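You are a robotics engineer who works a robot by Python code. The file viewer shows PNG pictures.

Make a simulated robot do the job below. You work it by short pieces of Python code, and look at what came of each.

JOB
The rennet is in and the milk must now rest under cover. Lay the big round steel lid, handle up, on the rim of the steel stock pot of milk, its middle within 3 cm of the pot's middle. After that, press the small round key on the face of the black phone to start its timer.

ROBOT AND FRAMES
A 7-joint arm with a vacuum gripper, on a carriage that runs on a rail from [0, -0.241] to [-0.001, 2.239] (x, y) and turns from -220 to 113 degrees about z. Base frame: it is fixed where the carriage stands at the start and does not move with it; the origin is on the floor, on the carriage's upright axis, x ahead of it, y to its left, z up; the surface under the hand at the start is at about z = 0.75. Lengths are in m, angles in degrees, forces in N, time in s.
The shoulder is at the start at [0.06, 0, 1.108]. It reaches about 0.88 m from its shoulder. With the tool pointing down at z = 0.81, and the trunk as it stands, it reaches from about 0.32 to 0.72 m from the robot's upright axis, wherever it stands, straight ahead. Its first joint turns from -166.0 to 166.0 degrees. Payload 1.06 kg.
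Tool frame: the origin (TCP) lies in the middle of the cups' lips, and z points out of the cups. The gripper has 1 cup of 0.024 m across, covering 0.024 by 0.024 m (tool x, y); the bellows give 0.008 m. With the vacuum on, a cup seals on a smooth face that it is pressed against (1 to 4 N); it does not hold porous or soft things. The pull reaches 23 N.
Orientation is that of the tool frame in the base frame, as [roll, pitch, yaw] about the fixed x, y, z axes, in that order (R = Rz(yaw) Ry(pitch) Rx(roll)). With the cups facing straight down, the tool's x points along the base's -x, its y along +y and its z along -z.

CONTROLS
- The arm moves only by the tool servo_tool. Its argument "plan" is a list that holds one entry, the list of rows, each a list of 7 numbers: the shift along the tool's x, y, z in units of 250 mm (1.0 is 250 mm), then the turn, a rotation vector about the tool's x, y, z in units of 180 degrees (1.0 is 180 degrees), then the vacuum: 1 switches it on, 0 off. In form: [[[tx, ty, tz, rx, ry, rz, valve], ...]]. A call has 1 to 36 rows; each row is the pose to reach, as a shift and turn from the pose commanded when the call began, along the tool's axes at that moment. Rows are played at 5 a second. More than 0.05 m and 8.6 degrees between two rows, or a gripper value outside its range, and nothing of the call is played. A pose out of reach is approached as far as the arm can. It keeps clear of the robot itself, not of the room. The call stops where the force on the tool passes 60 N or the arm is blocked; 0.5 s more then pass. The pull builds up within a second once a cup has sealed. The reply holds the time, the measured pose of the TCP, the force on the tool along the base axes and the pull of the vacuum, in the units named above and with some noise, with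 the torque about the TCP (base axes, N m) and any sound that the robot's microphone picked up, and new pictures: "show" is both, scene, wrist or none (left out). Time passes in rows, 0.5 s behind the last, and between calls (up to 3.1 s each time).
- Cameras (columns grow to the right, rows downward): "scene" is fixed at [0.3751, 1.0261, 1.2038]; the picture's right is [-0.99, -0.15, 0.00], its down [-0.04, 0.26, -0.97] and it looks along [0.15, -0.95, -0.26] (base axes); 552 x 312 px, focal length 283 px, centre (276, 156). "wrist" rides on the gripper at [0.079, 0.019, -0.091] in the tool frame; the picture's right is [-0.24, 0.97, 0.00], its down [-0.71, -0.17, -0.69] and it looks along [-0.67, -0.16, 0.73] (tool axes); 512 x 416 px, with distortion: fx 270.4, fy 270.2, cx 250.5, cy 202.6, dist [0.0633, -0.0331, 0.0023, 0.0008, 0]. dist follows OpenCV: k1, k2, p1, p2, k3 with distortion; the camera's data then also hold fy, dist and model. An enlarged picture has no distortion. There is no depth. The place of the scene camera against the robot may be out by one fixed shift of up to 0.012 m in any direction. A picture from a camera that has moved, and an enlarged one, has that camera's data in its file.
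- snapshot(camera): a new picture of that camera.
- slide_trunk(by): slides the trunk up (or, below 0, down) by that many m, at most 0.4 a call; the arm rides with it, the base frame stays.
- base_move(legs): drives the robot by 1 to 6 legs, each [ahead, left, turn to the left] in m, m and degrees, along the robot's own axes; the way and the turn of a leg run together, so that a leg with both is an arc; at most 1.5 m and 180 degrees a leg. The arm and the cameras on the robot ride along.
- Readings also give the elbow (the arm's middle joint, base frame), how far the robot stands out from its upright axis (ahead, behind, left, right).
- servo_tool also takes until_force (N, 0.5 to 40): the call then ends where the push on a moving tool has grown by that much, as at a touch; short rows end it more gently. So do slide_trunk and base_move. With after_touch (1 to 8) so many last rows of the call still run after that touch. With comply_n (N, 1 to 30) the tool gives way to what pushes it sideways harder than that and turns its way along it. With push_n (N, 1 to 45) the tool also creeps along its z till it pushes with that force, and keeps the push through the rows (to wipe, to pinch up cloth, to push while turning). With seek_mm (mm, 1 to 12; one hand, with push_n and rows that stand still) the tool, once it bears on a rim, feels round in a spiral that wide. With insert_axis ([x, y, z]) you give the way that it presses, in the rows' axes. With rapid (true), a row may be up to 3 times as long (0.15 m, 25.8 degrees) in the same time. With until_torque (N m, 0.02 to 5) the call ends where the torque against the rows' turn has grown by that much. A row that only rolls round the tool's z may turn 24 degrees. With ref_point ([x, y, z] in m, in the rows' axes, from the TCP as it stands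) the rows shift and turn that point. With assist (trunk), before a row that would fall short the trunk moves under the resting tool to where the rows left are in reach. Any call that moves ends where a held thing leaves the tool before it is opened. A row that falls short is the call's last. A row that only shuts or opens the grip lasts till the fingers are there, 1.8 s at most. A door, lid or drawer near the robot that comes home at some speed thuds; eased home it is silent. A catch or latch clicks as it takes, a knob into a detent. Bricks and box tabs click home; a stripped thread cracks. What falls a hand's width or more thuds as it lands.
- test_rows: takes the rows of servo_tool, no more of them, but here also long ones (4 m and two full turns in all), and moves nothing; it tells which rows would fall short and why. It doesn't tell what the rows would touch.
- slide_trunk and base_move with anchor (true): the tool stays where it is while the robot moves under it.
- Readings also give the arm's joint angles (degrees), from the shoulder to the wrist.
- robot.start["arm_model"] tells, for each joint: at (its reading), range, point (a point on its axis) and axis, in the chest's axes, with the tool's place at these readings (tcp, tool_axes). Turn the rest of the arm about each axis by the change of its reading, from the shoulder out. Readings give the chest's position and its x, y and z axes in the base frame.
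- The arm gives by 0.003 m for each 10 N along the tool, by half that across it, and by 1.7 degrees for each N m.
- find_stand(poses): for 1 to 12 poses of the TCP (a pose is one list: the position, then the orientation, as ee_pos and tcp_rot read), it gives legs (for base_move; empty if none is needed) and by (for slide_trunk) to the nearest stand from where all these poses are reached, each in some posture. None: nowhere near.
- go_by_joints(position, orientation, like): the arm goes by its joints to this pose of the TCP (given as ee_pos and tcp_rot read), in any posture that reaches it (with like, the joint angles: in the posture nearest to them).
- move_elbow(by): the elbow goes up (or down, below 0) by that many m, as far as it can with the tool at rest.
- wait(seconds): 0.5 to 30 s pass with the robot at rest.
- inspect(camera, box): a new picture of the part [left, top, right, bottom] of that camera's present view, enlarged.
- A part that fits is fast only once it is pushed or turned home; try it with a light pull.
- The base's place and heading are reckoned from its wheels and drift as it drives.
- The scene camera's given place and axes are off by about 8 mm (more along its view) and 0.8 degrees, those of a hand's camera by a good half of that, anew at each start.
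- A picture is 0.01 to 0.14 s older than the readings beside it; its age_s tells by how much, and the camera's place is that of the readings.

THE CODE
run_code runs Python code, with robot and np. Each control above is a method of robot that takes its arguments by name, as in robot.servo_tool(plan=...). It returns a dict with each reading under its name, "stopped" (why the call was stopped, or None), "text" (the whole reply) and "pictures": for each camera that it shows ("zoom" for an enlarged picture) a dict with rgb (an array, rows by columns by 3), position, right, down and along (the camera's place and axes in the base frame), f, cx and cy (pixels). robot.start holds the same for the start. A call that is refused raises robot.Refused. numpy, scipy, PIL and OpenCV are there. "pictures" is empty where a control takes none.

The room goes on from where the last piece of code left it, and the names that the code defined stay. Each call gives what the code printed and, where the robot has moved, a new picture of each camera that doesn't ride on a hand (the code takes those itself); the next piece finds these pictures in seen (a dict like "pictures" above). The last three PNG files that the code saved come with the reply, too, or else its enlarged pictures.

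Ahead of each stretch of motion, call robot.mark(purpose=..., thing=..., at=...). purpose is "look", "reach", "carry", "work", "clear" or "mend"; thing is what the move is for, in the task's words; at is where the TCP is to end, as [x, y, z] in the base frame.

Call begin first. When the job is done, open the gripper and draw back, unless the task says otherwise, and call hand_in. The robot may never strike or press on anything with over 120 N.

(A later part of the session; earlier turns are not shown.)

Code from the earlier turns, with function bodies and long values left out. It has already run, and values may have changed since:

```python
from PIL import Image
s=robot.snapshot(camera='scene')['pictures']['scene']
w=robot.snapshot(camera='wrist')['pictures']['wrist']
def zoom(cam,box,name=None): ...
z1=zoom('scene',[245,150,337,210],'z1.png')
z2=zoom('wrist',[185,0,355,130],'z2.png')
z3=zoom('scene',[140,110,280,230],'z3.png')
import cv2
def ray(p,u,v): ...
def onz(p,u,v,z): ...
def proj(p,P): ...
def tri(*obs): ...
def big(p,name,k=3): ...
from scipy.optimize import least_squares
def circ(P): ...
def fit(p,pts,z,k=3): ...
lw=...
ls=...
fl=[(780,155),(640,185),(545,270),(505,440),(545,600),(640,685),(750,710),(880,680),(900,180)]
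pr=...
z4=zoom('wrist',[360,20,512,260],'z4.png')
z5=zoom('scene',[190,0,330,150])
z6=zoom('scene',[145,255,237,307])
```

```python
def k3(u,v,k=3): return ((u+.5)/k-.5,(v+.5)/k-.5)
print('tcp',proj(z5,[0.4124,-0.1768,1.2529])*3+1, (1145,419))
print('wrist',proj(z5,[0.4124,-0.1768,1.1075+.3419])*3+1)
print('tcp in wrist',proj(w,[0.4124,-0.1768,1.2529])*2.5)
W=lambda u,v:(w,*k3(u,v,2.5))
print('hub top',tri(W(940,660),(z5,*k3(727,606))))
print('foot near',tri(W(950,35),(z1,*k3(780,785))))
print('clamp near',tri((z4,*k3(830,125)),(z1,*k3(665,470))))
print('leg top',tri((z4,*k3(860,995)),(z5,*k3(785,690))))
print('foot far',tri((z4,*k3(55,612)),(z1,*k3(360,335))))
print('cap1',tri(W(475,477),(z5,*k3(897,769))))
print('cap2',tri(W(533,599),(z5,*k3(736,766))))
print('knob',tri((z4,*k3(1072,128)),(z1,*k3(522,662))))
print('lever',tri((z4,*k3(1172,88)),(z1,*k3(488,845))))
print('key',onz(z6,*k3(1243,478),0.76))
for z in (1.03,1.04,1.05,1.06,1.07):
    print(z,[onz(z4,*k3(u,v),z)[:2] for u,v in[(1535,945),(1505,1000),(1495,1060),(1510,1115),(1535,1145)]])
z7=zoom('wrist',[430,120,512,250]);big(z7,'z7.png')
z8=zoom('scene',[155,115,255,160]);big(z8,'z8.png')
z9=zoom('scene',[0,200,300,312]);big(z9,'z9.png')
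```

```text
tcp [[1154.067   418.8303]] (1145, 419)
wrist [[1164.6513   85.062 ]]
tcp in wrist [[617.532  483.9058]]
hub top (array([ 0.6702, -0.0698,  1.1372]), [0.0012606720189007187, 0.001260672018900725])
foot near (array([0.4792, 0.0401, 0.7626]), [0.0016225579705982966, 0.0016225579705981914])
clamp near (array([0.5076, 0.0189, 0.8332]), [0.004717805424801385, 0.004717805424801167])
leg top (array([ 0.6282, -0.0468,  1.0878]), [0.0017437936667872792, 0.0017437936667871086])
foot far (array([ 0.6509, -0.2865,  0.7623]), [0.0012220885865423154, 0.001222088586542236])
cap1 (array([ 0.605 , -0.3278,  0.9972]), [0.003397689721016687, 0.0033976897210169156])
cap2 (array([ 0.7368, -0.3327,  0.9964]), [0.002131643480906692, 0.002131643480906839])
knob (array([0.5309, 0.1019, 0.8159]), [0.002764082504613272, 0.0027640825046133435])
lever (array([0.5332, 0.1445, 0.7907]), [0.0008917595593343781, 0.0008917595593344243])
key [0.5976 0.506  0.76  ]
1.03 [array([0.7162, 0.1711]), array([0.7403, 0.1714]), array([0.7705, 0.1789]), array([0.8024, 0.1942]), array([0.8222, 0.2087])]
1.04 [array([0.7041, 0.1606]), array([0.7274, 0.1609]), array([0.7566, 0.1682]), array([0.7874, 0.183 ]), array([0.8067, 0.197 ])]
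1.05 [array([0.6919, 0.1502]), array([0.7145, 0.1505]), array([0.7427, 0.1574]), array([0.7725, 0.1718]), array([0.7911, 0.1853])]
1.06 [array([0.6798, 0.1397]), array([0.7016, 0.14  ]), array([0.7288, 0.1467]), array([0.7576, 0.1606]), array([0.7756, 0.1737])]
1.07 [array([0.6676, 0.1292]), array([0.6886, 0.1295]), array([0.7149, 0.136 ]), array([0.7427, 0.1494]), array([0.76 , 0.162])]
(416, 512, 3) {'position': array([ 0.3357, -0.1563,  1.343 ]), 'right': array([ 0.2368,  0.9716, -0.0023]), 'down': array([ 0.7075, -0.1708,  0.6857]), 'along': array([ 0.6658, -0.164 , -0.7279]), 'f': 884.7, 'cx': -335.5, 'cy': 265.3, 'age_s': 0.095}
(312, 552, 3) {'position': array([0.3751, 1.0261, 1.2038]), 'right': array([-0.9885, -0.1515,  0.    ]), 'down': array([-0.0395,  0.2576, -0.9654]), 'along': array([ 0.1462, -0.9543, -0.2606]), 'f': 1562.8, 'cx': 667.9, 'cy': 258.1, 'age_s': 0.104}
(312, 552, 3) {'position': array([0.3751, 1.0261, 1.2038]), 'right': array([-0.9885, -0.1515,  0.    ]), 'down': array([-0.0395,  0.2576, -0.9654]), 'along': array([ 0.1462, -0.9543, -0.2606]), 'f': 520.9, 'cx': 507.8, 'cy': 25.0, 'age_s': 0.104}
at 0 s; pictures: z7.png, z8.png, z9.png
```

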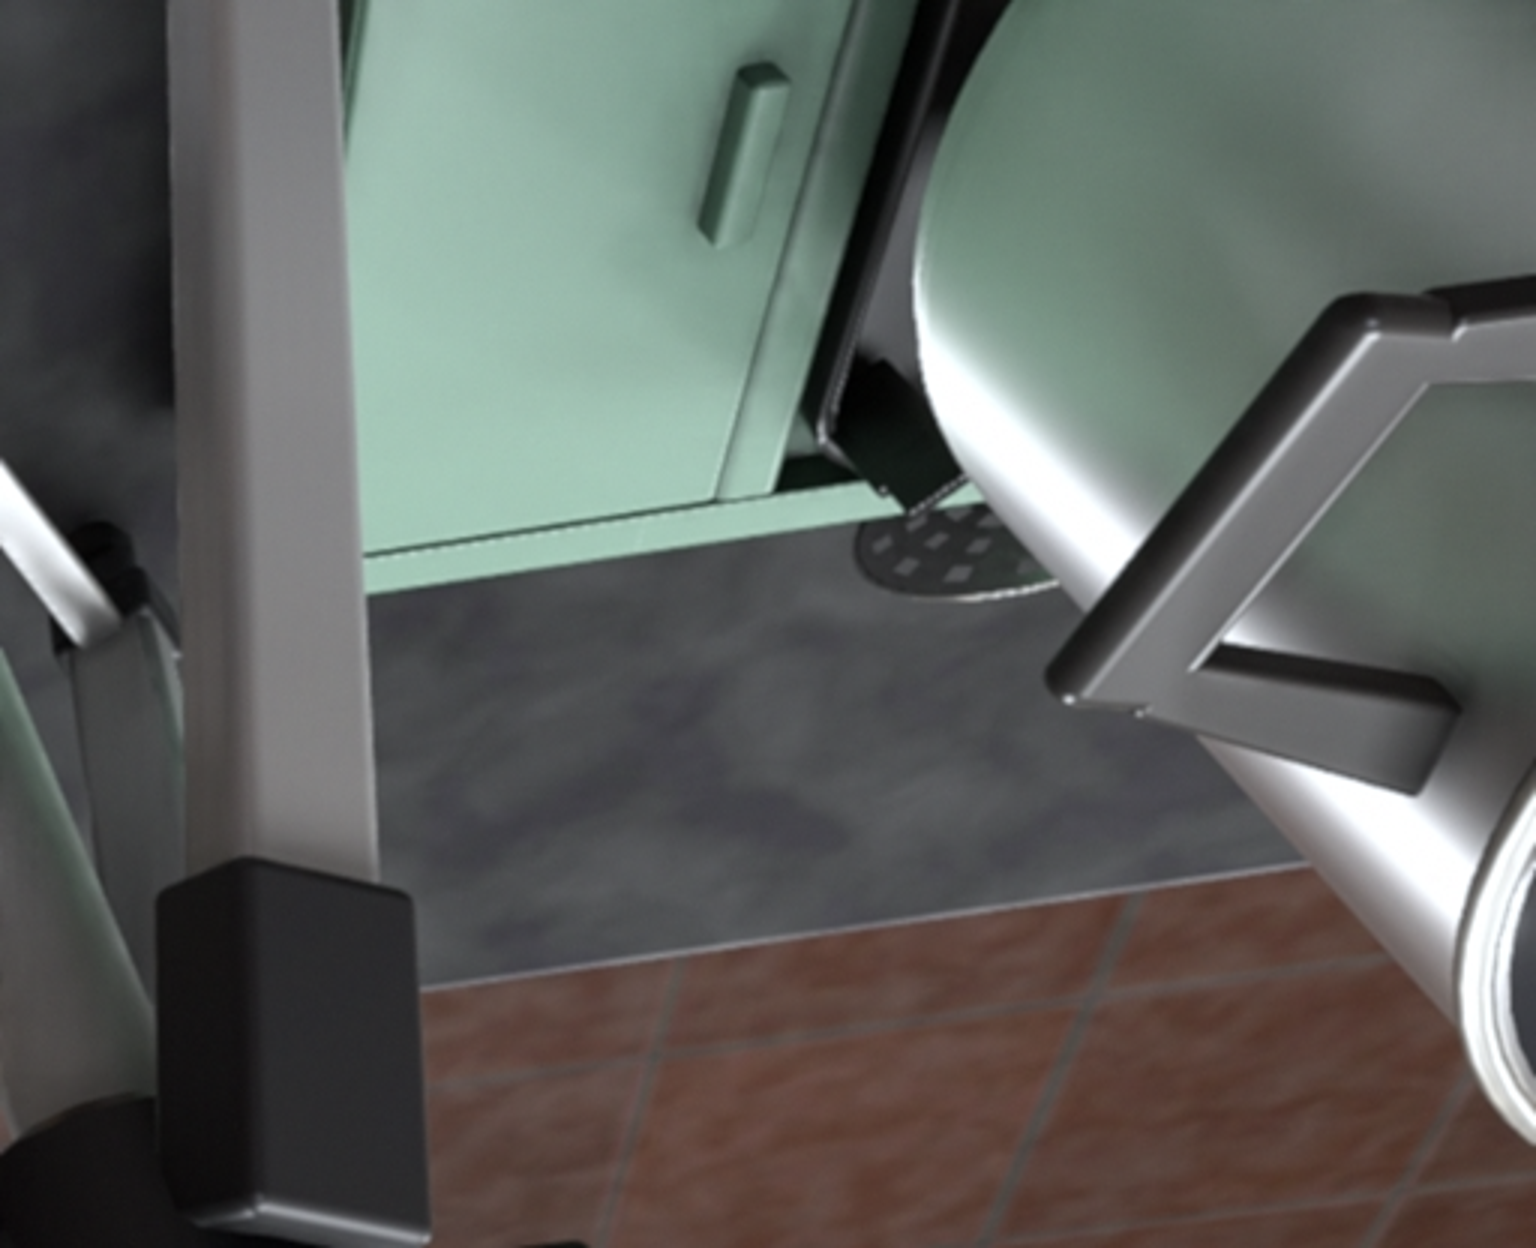

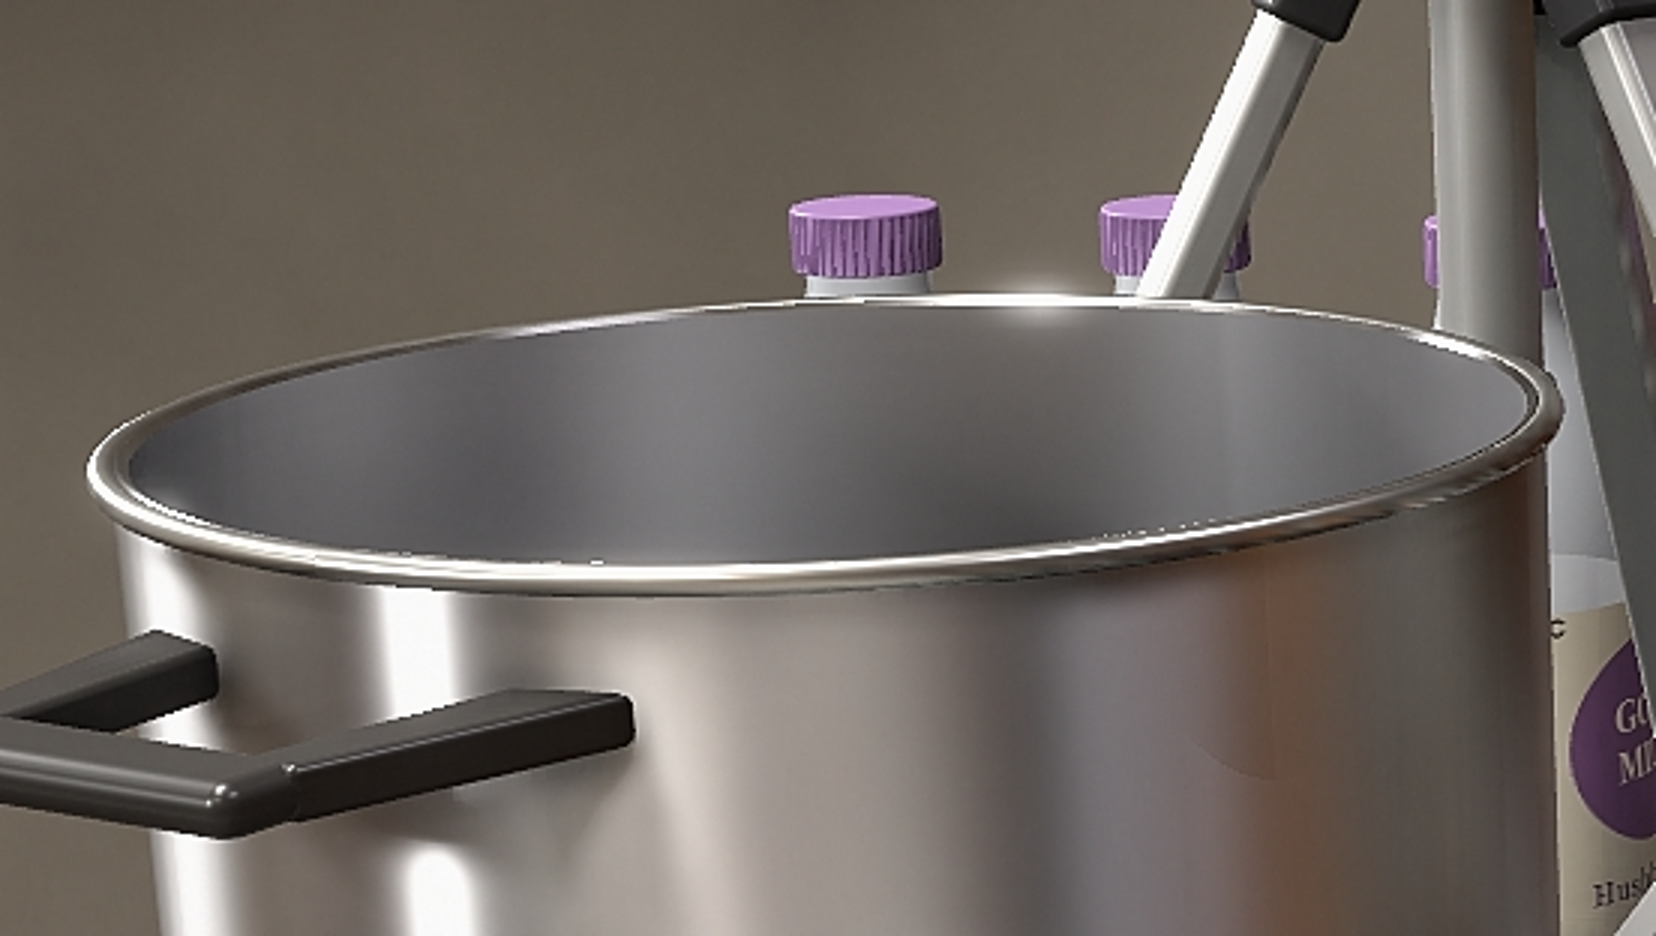

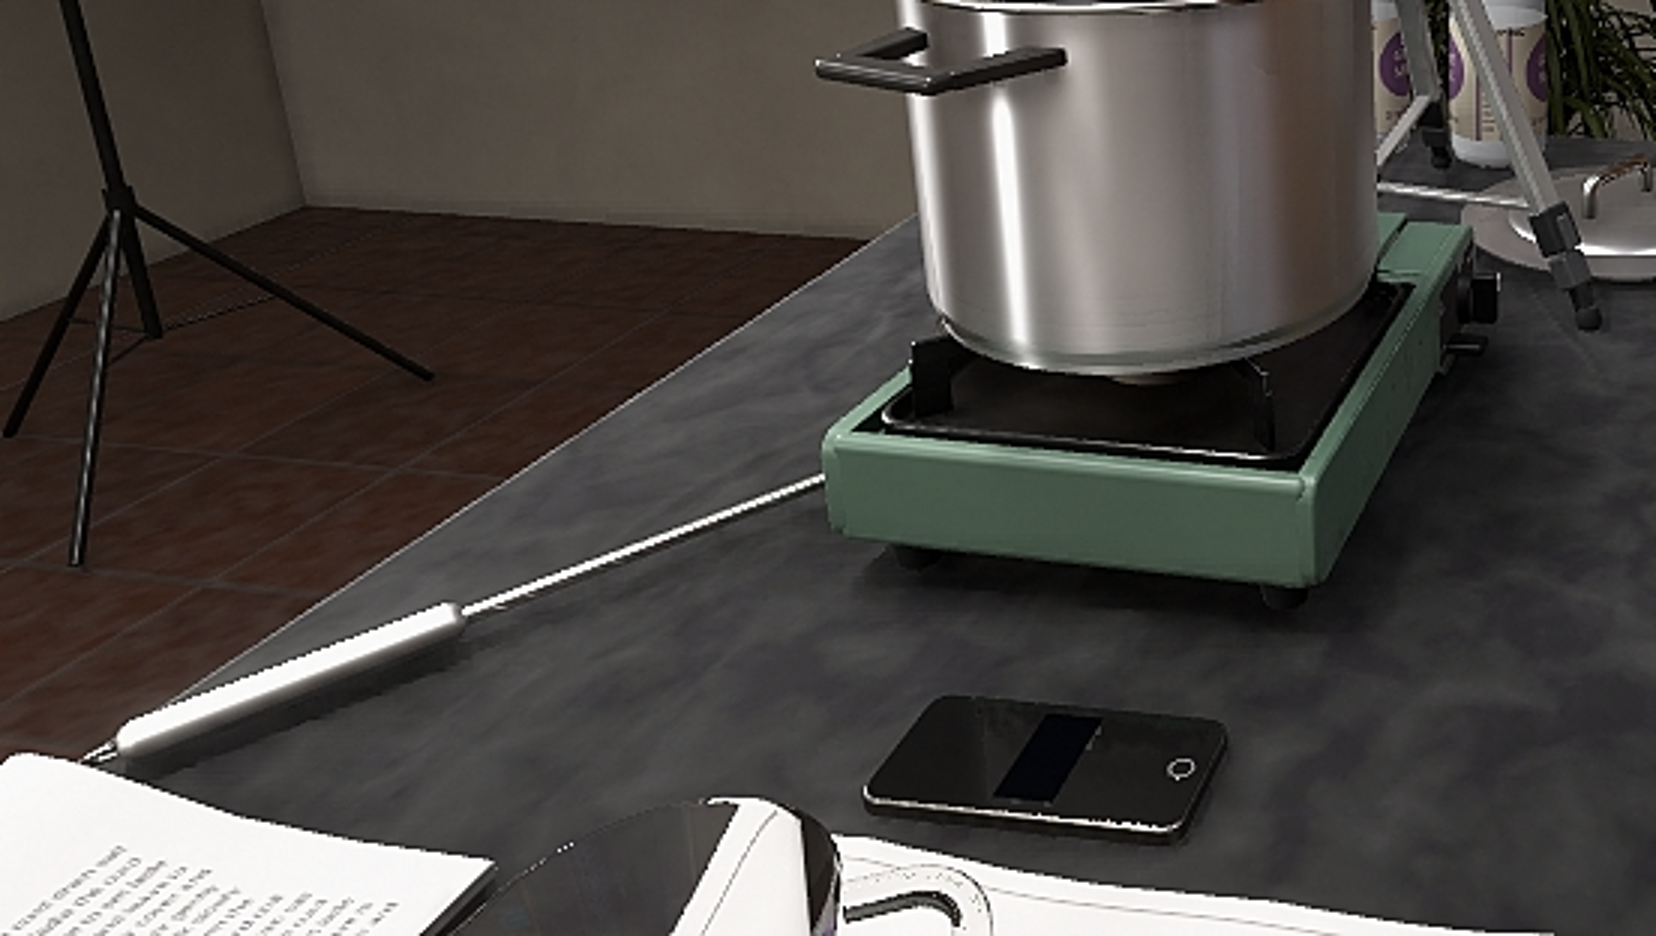

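```python
z10=zoom('scene',[60,262,200,312]);big(z10,'z10.png')
z11=zoom('scene',[180,0,300,60]);big(z11,'z11.png')
z12=zoom('scene',[300,0,552,312]);big(z12,'z12.png')
# rim tube centre-line
rs=[(100,470),(140,510),(250,550),(400,573),(600,582),(800,578),(1000,563),(1200,539),(1400,497),(1510,450),(1550,405),(1510,362),(1400,328),(1200,303),(1000,298),(800,304),(600,322),(400,352),(250,388),(140,430)]
rw=[(1530,800),(1495,880),(1478,970),(1490,1060),(1530,1125)]
for z in (1.04,1.05,1.055,1.06,1.065,1.07):
    c=fit(z8,rs,z); P=np.array([onz(z7,*k3(u,v),z) for u,v in rw])
    print(z,c,np.hypot(P[:,0]-c[0],P[:,1]-c[1])-c[2])
```

```text
(312, 552, 3) {'position': array([0.3751, 1.0261, 1.2038]), 'right': array([-0.9885, -0.1515,  0.    ]), 'down': array([-0.0395,  0.2576, -0.9654]), 'along': array([ 0.1462, -0.9543, -0.2606]), 'f': 1116.3, 'cx': 851.7, 'cy': -303.1, 'age_s': 0.104}
(312, 552, 3) {'position': array([0.3751, 1.0261, 1.2038]), 'right': array([-0.9885, -0.1515,  0.    ]), 'down': array([-0.0395,  0.2576, -0.9654]), 'along': array([ 0.1462, -0.9543, -0.2606]), 'f': 1302.4, 'cx': 441.6, 'cy': 717.6, 'age_s': 0.104}
(312, 552, 3) {'position': array([0.3751, 1.0261, 1.2038]), 'right': array([-0.9885, -0.1515,  0.    ]), 'down': array([-0.0395,  0.2576, -0.9654]), 'along': array([ 0.1462, -0.9543, -0.2606]), 'f': 283.1, 'cx': 276.0, 'cy': 156.0, 'age_s': 0.104}
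1.04 [0.7175 0.2063 0.1337 0.0035] [-0.0872 -0.0894 -0.0846 -0.0705 -0.0544]
1.05 [0.6966 0.2563 0.1255 0.0033] [-0.0198 -0.0201 -0.0195 -0.0167 -0.0128]
1.055 [0.6861 0.2814 0.1214 0.0032] [0.0146 0.0145 0.0144 0.0149 0.0155]
1.06 [0.6757 0.3064 0.1173 0.0031] [0.049  0.0491 0.0486 0.0477 0.0462]
1.065 [0.6652 0.3314 0.1133 0.003 ] [0.0835 0.0837 0.083  0.0811 0.0781]
1.07 [0.6548 0.3564 0.1092 0.0029] [0.1181 0.1184 0.1174 0.1148 0.1109]
at 0 s; pictures: z10.png, z11.png, z12.png
```

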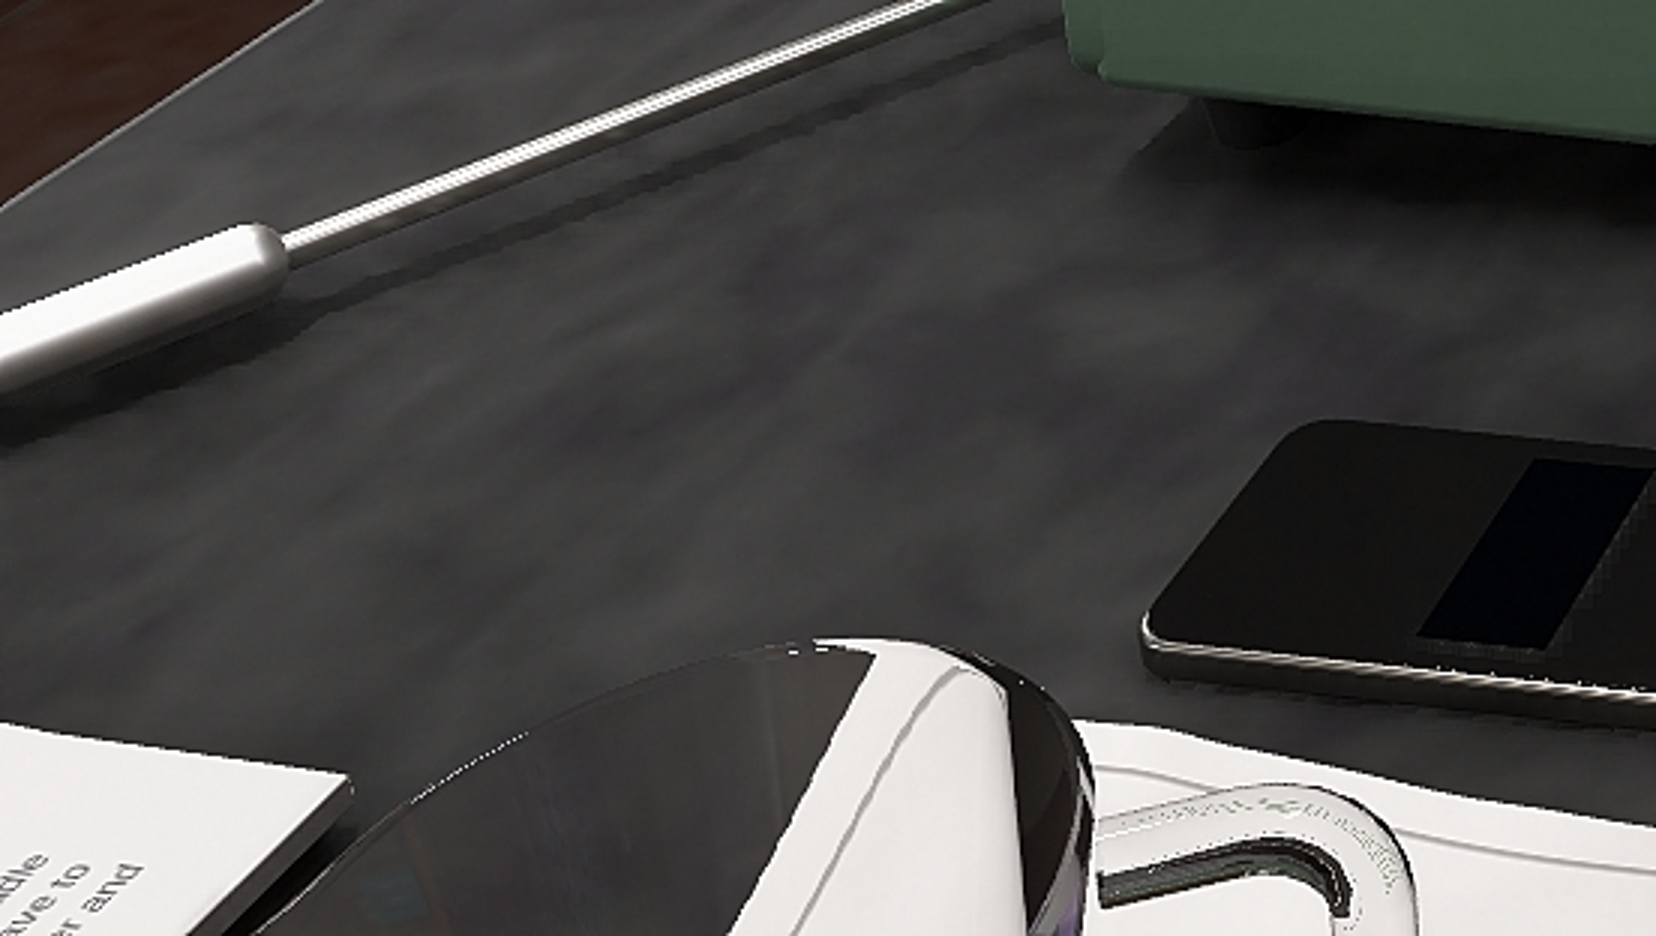

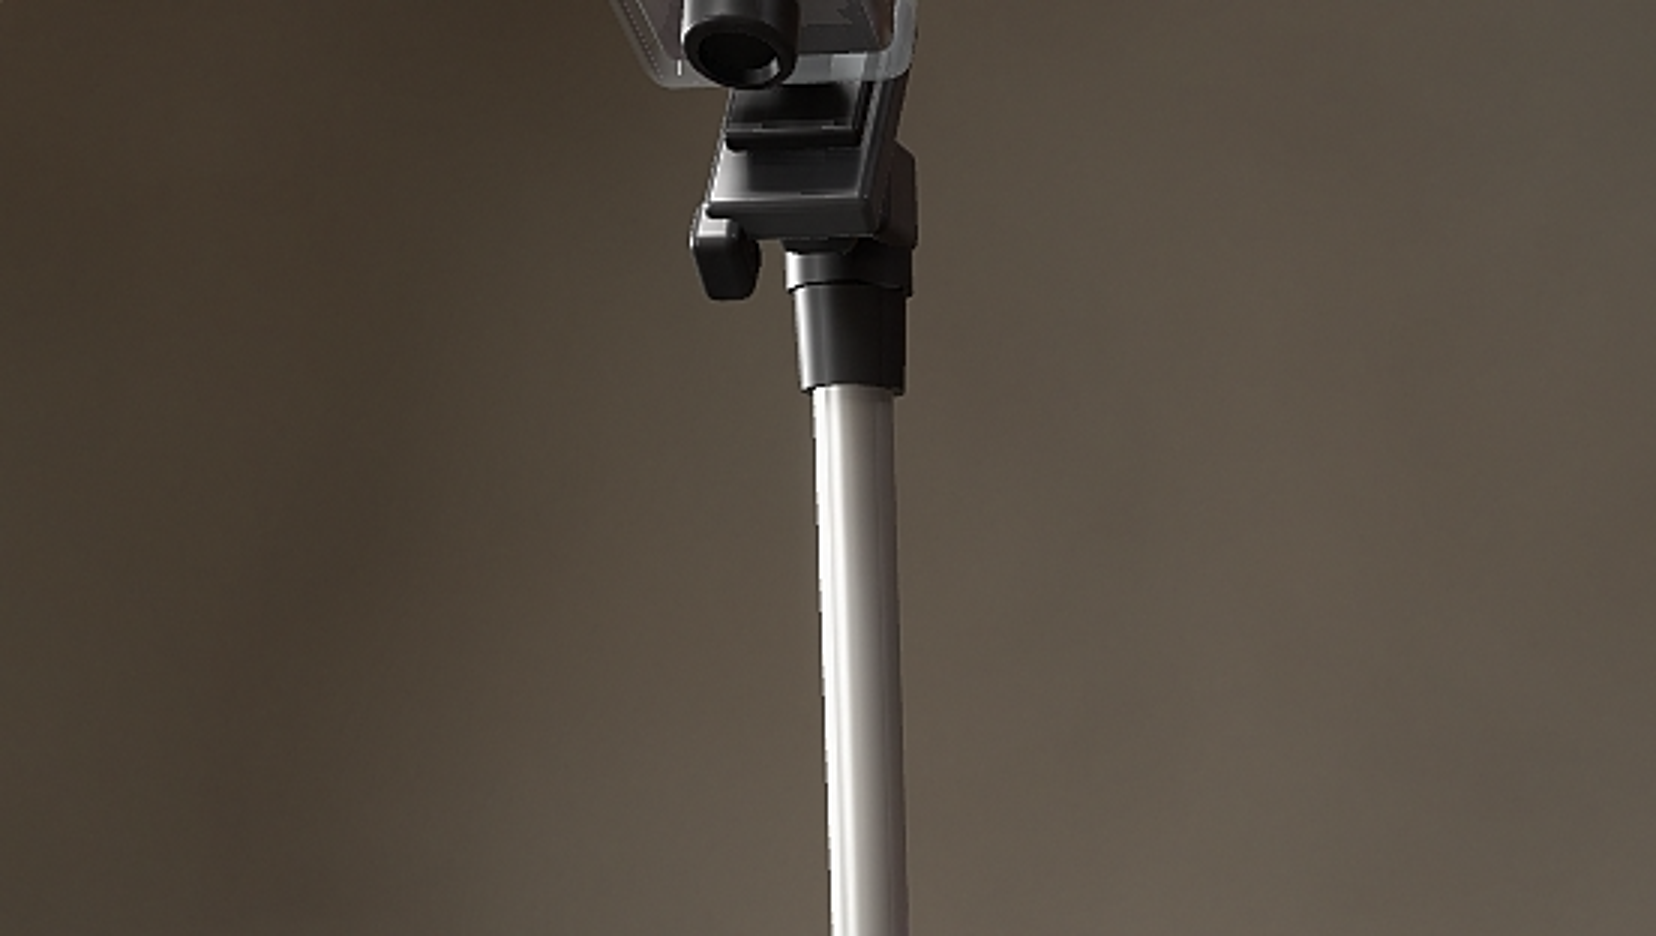

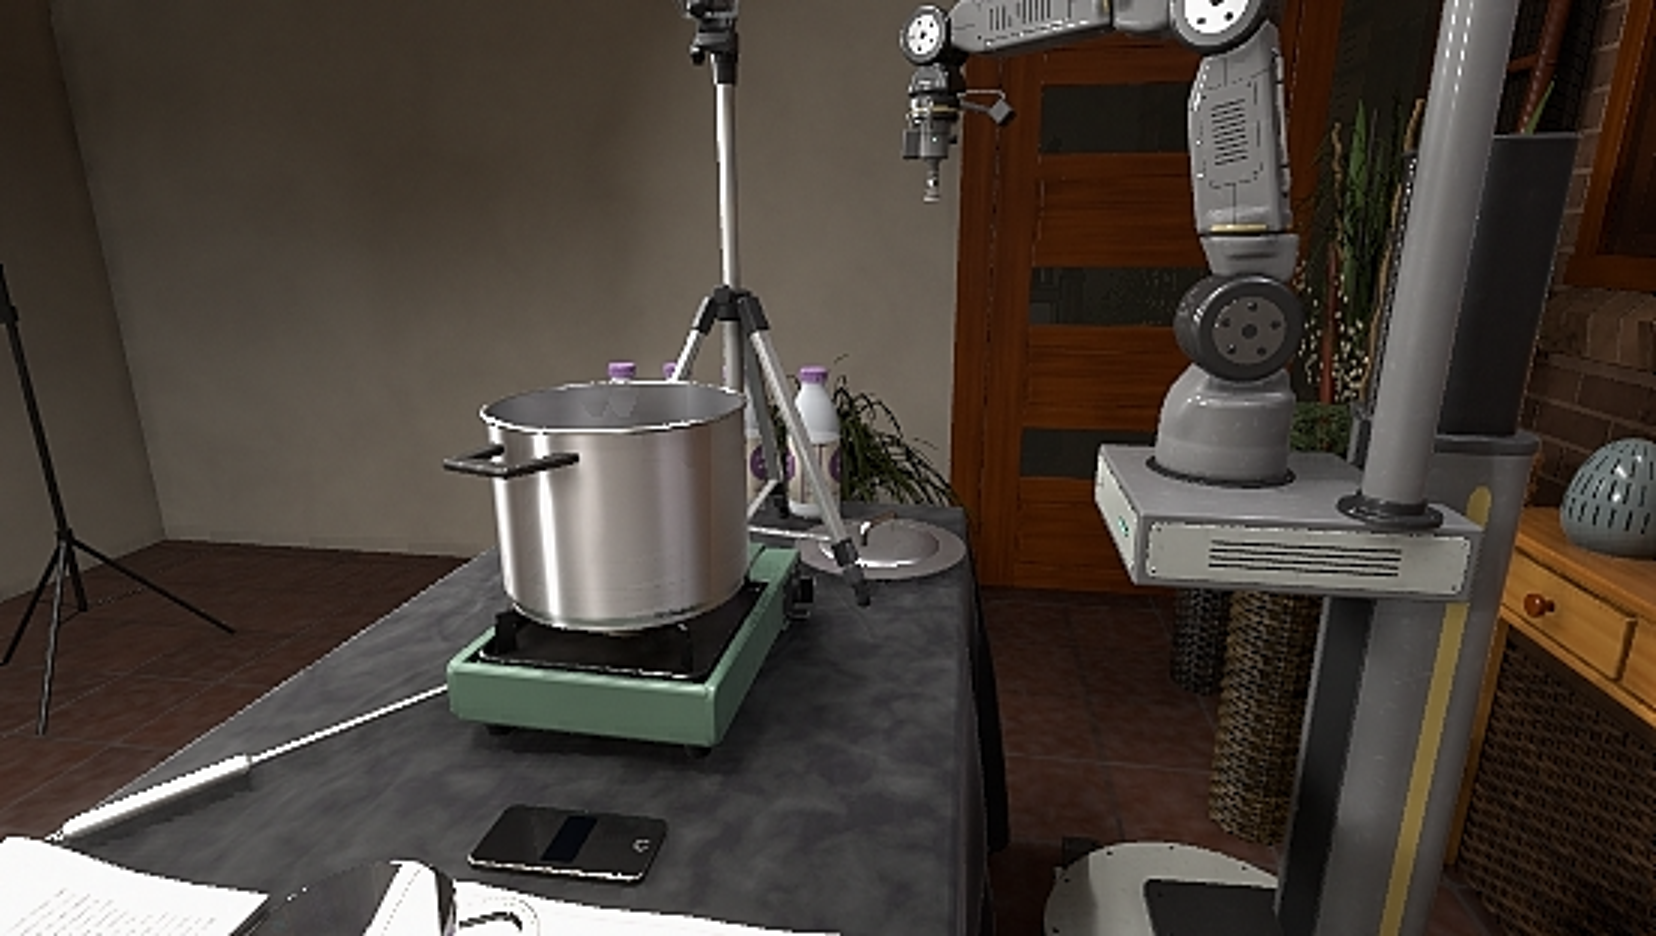

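```python
z13=zoom('wrist',[205,150,295,225]);big(z13,'z13.png')
z14=zoom('scene',[265,22,357,74]);big(z14,'z14.png')
z15=zoom('scene',[355,80,500,200]);big(z15,'z15.png')
for u,v in[(1098,445),(1145,515),(1485,530)]: print(onz(s,*k3(u,v),0.944))
```

```text
(416, 512, 3) {'position': array([ 0.3357, -0.1563,  1.343 ]), 'right': array([ 0.2368,  0.9716, -0.0023]), 'down': array([ 0.7075, -0.1708,  0.6857]), 'along': array([ 0.6658, -0.164 , -0.7279]), 'f': 1499.4, 'cx': 258.6, 'cy': 291.6, 'age_s': 0.095}
(312, 552, 3) {'position': array([0.3751, 1.0261, 1.2038]), 'right': array([-0.9885, -0.1515,  0.    ]), 'down': array([-0.0395,  0.2576, -0.9654]), 'along': array([ 0.1462, -0.9543, -0.2606]), 'f': 1698.7, 'cx': 66.0, 'cy': 804.0, 'age_s': 0.104}
(312, 552, 3) {'position': array([0.3751, 1.0261, 1.2038]), 'right': array([-0.9885, -0.1515,  0.    ]), 'down': array([-0.0395,  0.2576, -0.9654]), 'along': array([ 0.1462, -0.9543, -0.2606]), 'f': 736.1, 'cx': -117.9, 'cy': 197.6, 'age_s': 0.104}
[ 0.1905 -0.098   0.944 ]
[0.1893 0.1985 0.944 ]
[-0.1132  0.1971  0.944 ]
at 0 s; pictures: z13.png, z14.png, z15.png
```

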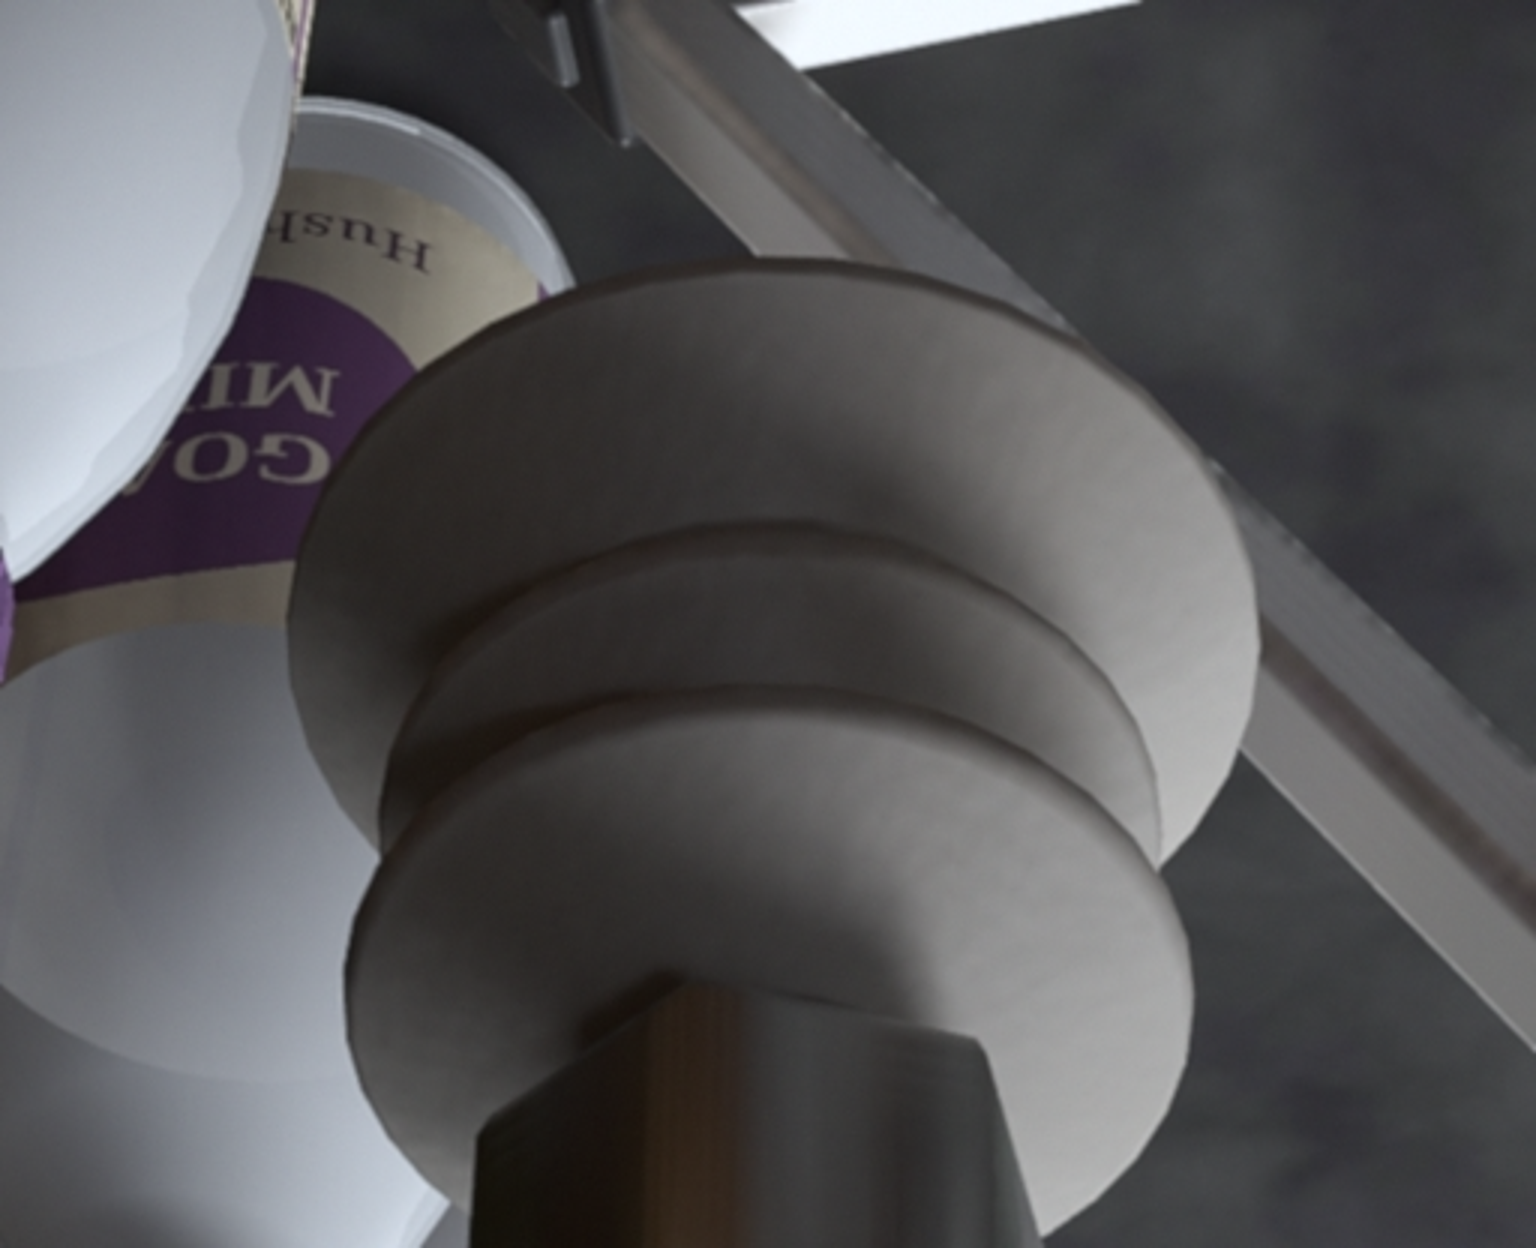

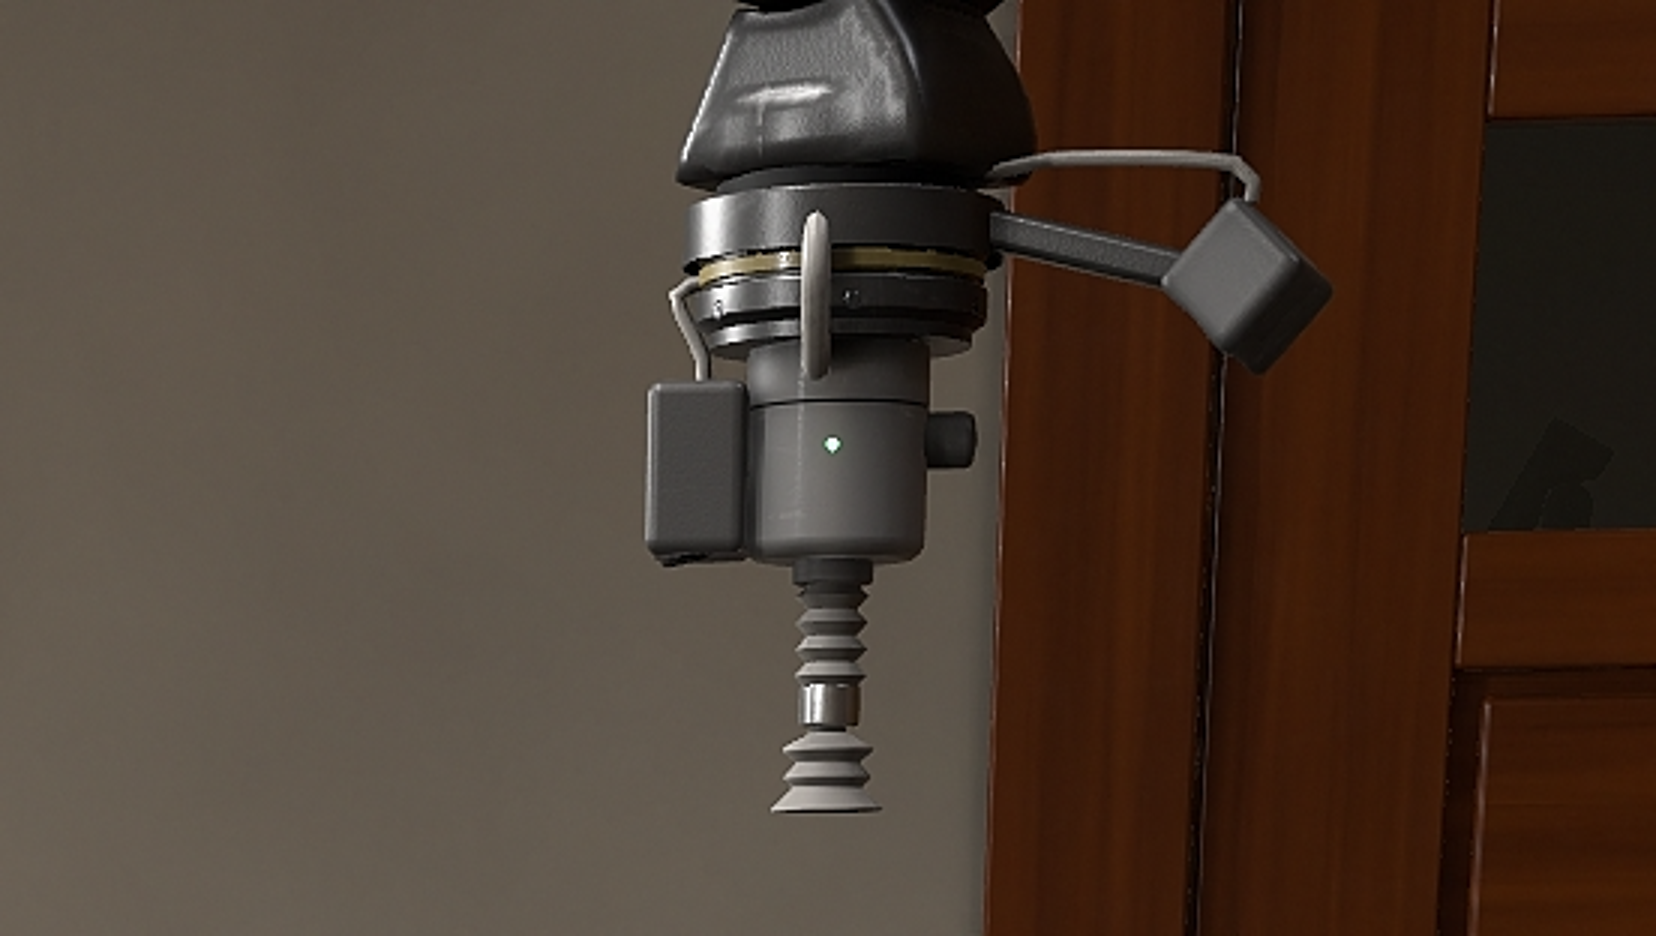

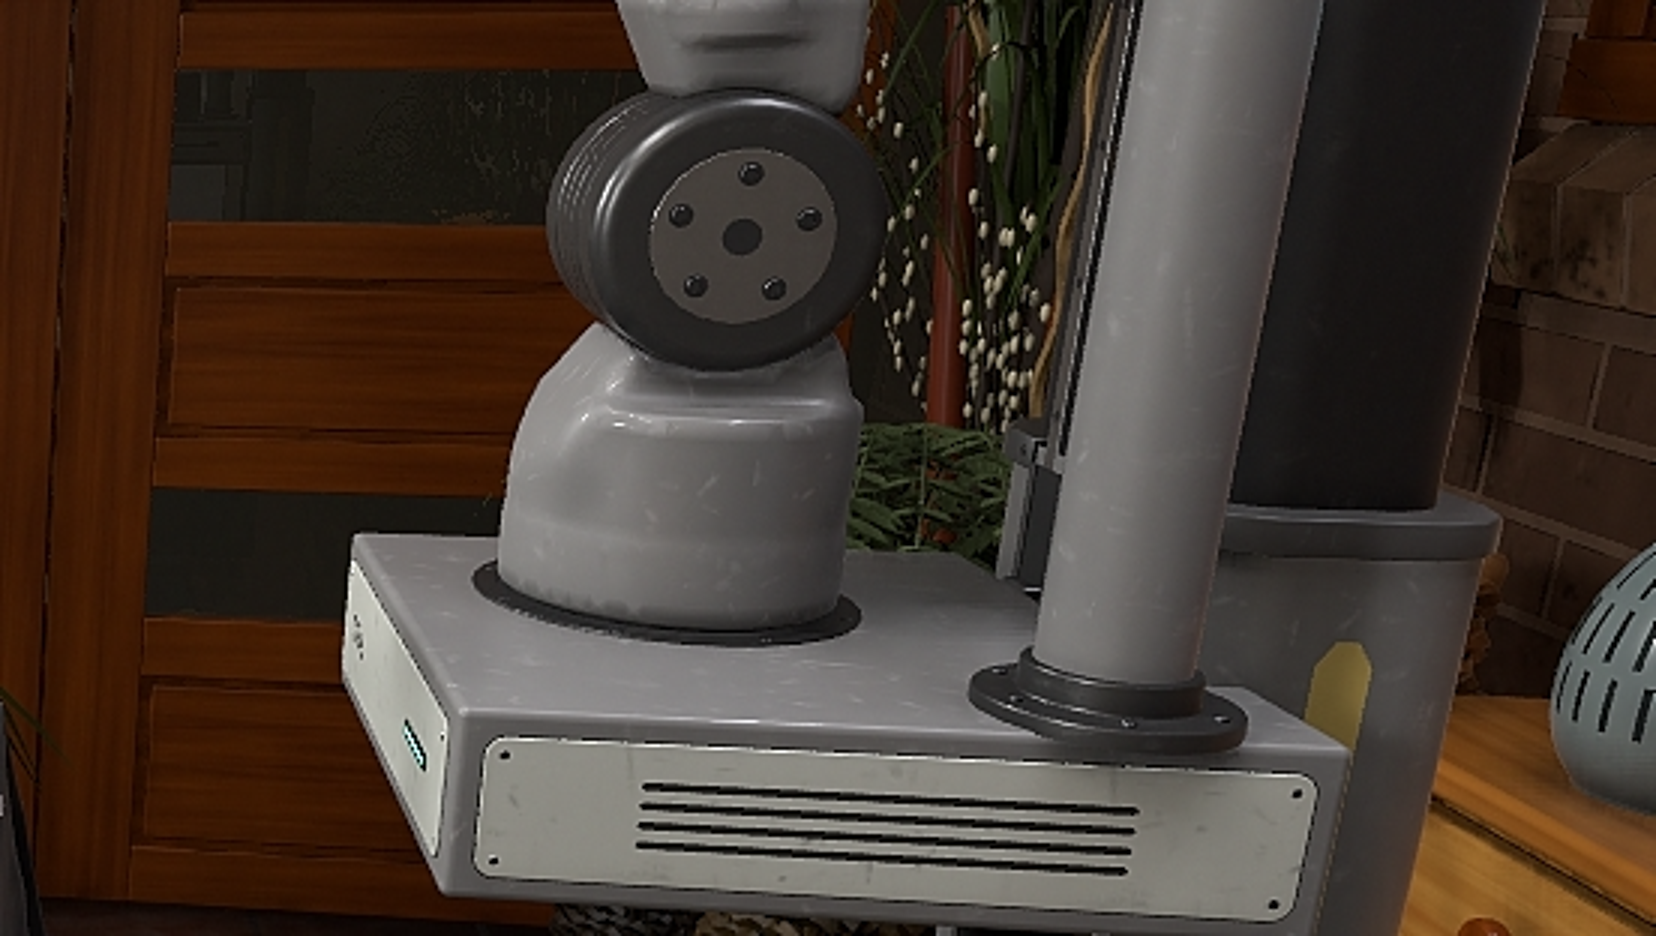

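```python
from scipy.spatial.transform import Rotation as Rot
def k3(u,v,k=3): return (u/k,v/k)
def isscene(p): return abs(p['position'][1]-1.0261)<1e-3
def corr(p,x):
    c=x[:6] if isscene(p) else x[6:12]
    R=np.stack([p['right'],p['down'],p['along']],1)
    R2=R@Rot.from_rotvec(c[3:]).as_matrix()
    q=dict(p);q['position']=np.array(p['position'])+R@c[:3];q['right'],q['down'],q['along']=R2.T
    return q
PTS={ # name:(init, [(pic,u,v,sigma_m)])
 'h1':([.496,-.122,.776],[(z1,783/3,496/3,.001),(z2,937/3,497/3,.001)]),
 'h2':([.458,-.192,.776],[(z1,937/3,418/3,.001),(z2,567/3,385/3,.001)]),
 'hub':([.67,-.07,1.137],[(w,940/2.5,668/2.5,.003),(z5,727/3,606/3,.003)]),
 'cap1':([.605,-.328,.997],[(w,475/2.5,477/2.5,.002),(z3,1304/3,101/3,.001)]),
 'knob':([.531,.102,.816],[(z4,1072/3,128/3,.002),(z1,522/3,662/3,.002)]),
 'footfar':([.651,-.287,.762],[(z4,55/3,612/3,.003),(z1,360/3,335/3,.003)]),
}
KNOWN=[([0.4124,-0.1768,1.2529],z14,826/3,810/3,.0007)]
cupl=[(380,855),(310,745),(287,630),(320,490),(430,362),(600,280),(780,256),(960,285),(1120,370),(1230,510),(1260,640),(1235,760),(1165,865)]
CIR={'lid':([.477,-.158,.765,.128],[(z2,lw,.0008),(z1,ls,.001)]),
     'pot':([.69,.27,1.053,.123],[(z8,rs,.0008),(z7,rw,.001)])}
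KC=[([0.4124,-0.1768,1.2529,0.0125],z13,cupl,.0006)]
def circres(q,c,pts):
    t=np.linspace(0,2*np.pi,1441);C=np.c_[c[0]+c[3]*np.cos(t),c[1]+c[3]*np.sin(t),np.full_like(t,c[2])]
    dep=(C-q['position'])@q['along'];U=proj(q,C);out=[]
    for u,v in pts:
        e=np.array([u/3,v/3])-U;i=np.argmin((e[:-1]**2).sum(1)+1e9*(dep[:-1]<0.01));T=U[i+1]-U[i];T/=np.linalg.norm(T)
        out.append((e[i,0]*T[1]-e[i,1]*T[0])*dep[i]/q['f'])
    return np.array(out)
def BA():
    x0=np.r_[np.zeros(12),np.concatenate([v[0] for v in PTS.values()]),np.concatenate([v[0] for v in CIR.values()])]
    def res(x):
        r=list(x[:12]/np.array([.008,.008,.012,.012,.012,.012,.003,.003,.004,.006,.006,.006]));i=12
        def pr(P,p,u,v,sg):
            q=corr(p,x);d=(np.array(P)-q['position'])@q['along'];return list((proj(q,P)[0]-[u,v])*d/q['f']/sg)
        for n,(ini,obs) in PTS.items():
            for o in obs:r+=pr(x[i:i+3],*o)
            i+=3
        for n,(ini,obs) in CIR.items():
            for p,pts,sg in obs:r+=list(circres(corr(p,x),x[i:i+4],pts)/sg)
            i+=4
        for k in KNOWN:r+=pr(*k)
        for c,p,pts,sg in KC:r+=list(circres(corr(p,x),c,pts)/sg)
        return np.array(r)
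    so=least_squares(res,x0,diff_step=None,x_scale=0.01);x=so.x;sd=np.sqrt(np.diag(np.linalg.inv(so.jac.T@so.jac)))
    print('rms',np.sqrt(np.mean(so.fun**2)),'scene',x[:3],np.degrees(x[3:6]),'wrist',x[6:9],np.degrees(x[9:12]));i=12;out={}
    for n in PTS:out[n]=x[i:i+3];print(n,x[i:i+3],sd[i:i+3]);i+=3
    for n in CIR:out[n]=x[i:i+4];print(n,x[i:i+4],sd[i:i+4]);i+=4
    return x,out
X,G=BA()
print('key',onz(corr(z6,X),1243/3,478/3,0.76))
for u,v in[(345,345),(510,365),(690,322),(495,297)]: print('pot handle',onz(corr(z3,X),u/3,v/3,G['pot'][2]-0.022))
```

```text
rms 0.5846094702431143 scene [ 0.0037 -0.0097 -0.006 ] [-0.4813 -0.0656  0.348 ] wrist [-0.0012  0.0019  0.0044] [ 0.1703 -0.1563  0.0736]
h1 [ 0.4961 -0.1256  0.7738] [0.0016 0.0026 0.0045]
h2 [ 0.4581 -0.1952  0.7739] [0.0014 0.0025 0.0045]
hub [ 0.6688 -0.0754  1.14  ] [0.0037 0.0032 0.0027]
cap1 [ 0.6038 -0.3286  0.9982] [0.0024 0.0035 0.0027]
knob [0.5315 0.0982 0.8152] [0.0024 0.0038 0.0045]
footfar [ 0.6515 -0.2894  0.7595] [0.0037 0.0048 0.0058]
lid [ 0.4785 -0.1606  0.7622  0.128 ] [0.0014 0.0025 0.0045 0.0011]
pot [0.6931 0.2619 1.0553 0.1222] [0.0032 0.0043 0.0022 0.0013]
key [0.5987 0.5045 0.76  ]
pot handle [0.7855 0.4108 1.0333]
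pot handle [0.7213 0.4259 1.0333]
pot handle [0.689  0.3694 1.0333]
pot handle [0.7707 0.3456 1.0333]
at 0 s; pictures: none, as the robot has not moved
```

```python
from scipy.interpolate import CubicSpline, PchipInterpolator
R0=np.diag([-1.,1,-1])
cur=dict(p=np.array(robot.start['ee_pos']),R=R0.copy())
def mkrows(wps,valve,step=0.04,R1=None,ease=True,n=None):
    P=np.vstack([cur['p']]+[np.array(a,float) for a in wps])
    d=np.r_[0,np.cumsum(np.linalg.norm(np.diff(P,axis=0),axis=1))]
    f=PchipInterpolator(d,P);D=f(np.linspace(0,d[-1],500));L=np.r_[0,np.cumsum(np.linalg.norm(np.diff(D,axis=0),axis=1))]
    if n is None: n=int(np.ceil(L[-1]/step))+(3 if ease else 0)
    v=np.ones(n)
    if ease:
        for i in range(n): v[i]=min(1,(i+1)/4,(n-i)/4)
    u=np.cumsum(v)/v.sum()
    Q=np.stack([np.interp(u*L[-1],L,D[:,k]) for k in range(3)],1)
    rv=Rot.from_matrix(cur['R'].T@(cur['R'] if R1 is None else R1)).as_rotvec()
    return [[*map(float,cur['R'].T@(q-cur['p'])/0.25),*map(float,rv*a/np.pi),valve] for q,a in zip(Q,u)],Q
def go(wps,valve,step=0.04,R1=None,ease=True,n=None,**kw):
    rows,Q=mkrows(wps,valve,step,R1,ease,n)
    r=robot.servo_tool(plan=[rows],**kw);print(r['text'])
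    cur['p']=np.array(r['ee_pos']) if r['stopped'] else Q[-1]
    if R1 is not None: cur['R']=R1
    return r
pre=[0.456,-0.148,0.825]
rows,Q=mkrows([pre,[0.456,-0.148,0.77]],0,0.045)
t=robot.test_rows(plan=[rows]);print(t['text'])
```

```text
every row is in reach
at 0 s; pictures: scene
```

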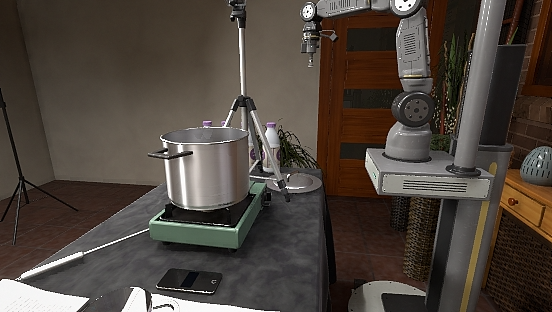

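```python
robot.mark(purpose='reach',thing='big round steel lid',at=[0.456,-0.148,0.774])
r=go([pre],0,0.045,show='wrist');w2=r['pictures']['wrist'];big(w2,'w2.png');p2=np.array(r['ee_pos'])
z16=zoom('scene',[255,148,347,200]);big(z16,'z16.png')
```

```text
t: 3.0
ee_pos: [0.4568, -0.1473, 0.8236]
tcp_rot: [180.0, -0.1, -180.0]
force: [-0.1, 0.6, -0.4]
ft_torque: [-0.04, 0.0, 0.0]
pull: 0.2
joint angles: [10.4, 43.4, -11.3, 114.0, 19.1, 24.4, -36.2]
elbow: [0.3081, -0.0536, 1.326]
joints allow a turn about the tool's z of: [250.0, -200.0]
trunk travel left (down, up): [-0.515, 0.075]
robot x, y, heading: [0.0001, 0.0005, 0.1]
stands out: [0.515, 0.223, 2.449, 0.451]
chest position: [-0.0005, 0.0, 1.1075]
chest axes: [[1.0, 0.0, -0.0001], [0.0, 1.0, 0.0], [0.0001, 0.0, 1.0]]
(312, 552, 3) {'position': array([0.3751, 1.0261, 1.2038]), 'right': array([-0.9885, -0.1515,  0.    ]), 'down': array([-0.0395,  0.2576, -0.9654]), 'along': array([ 0.1462, -0.9543, -0.2606]), 'f': 1698.7, 'cx': 126.0, 'cy': 48.0, 'age_s': 0.1}
at 3 s; pictures: scene, w2.png, z16.png
```

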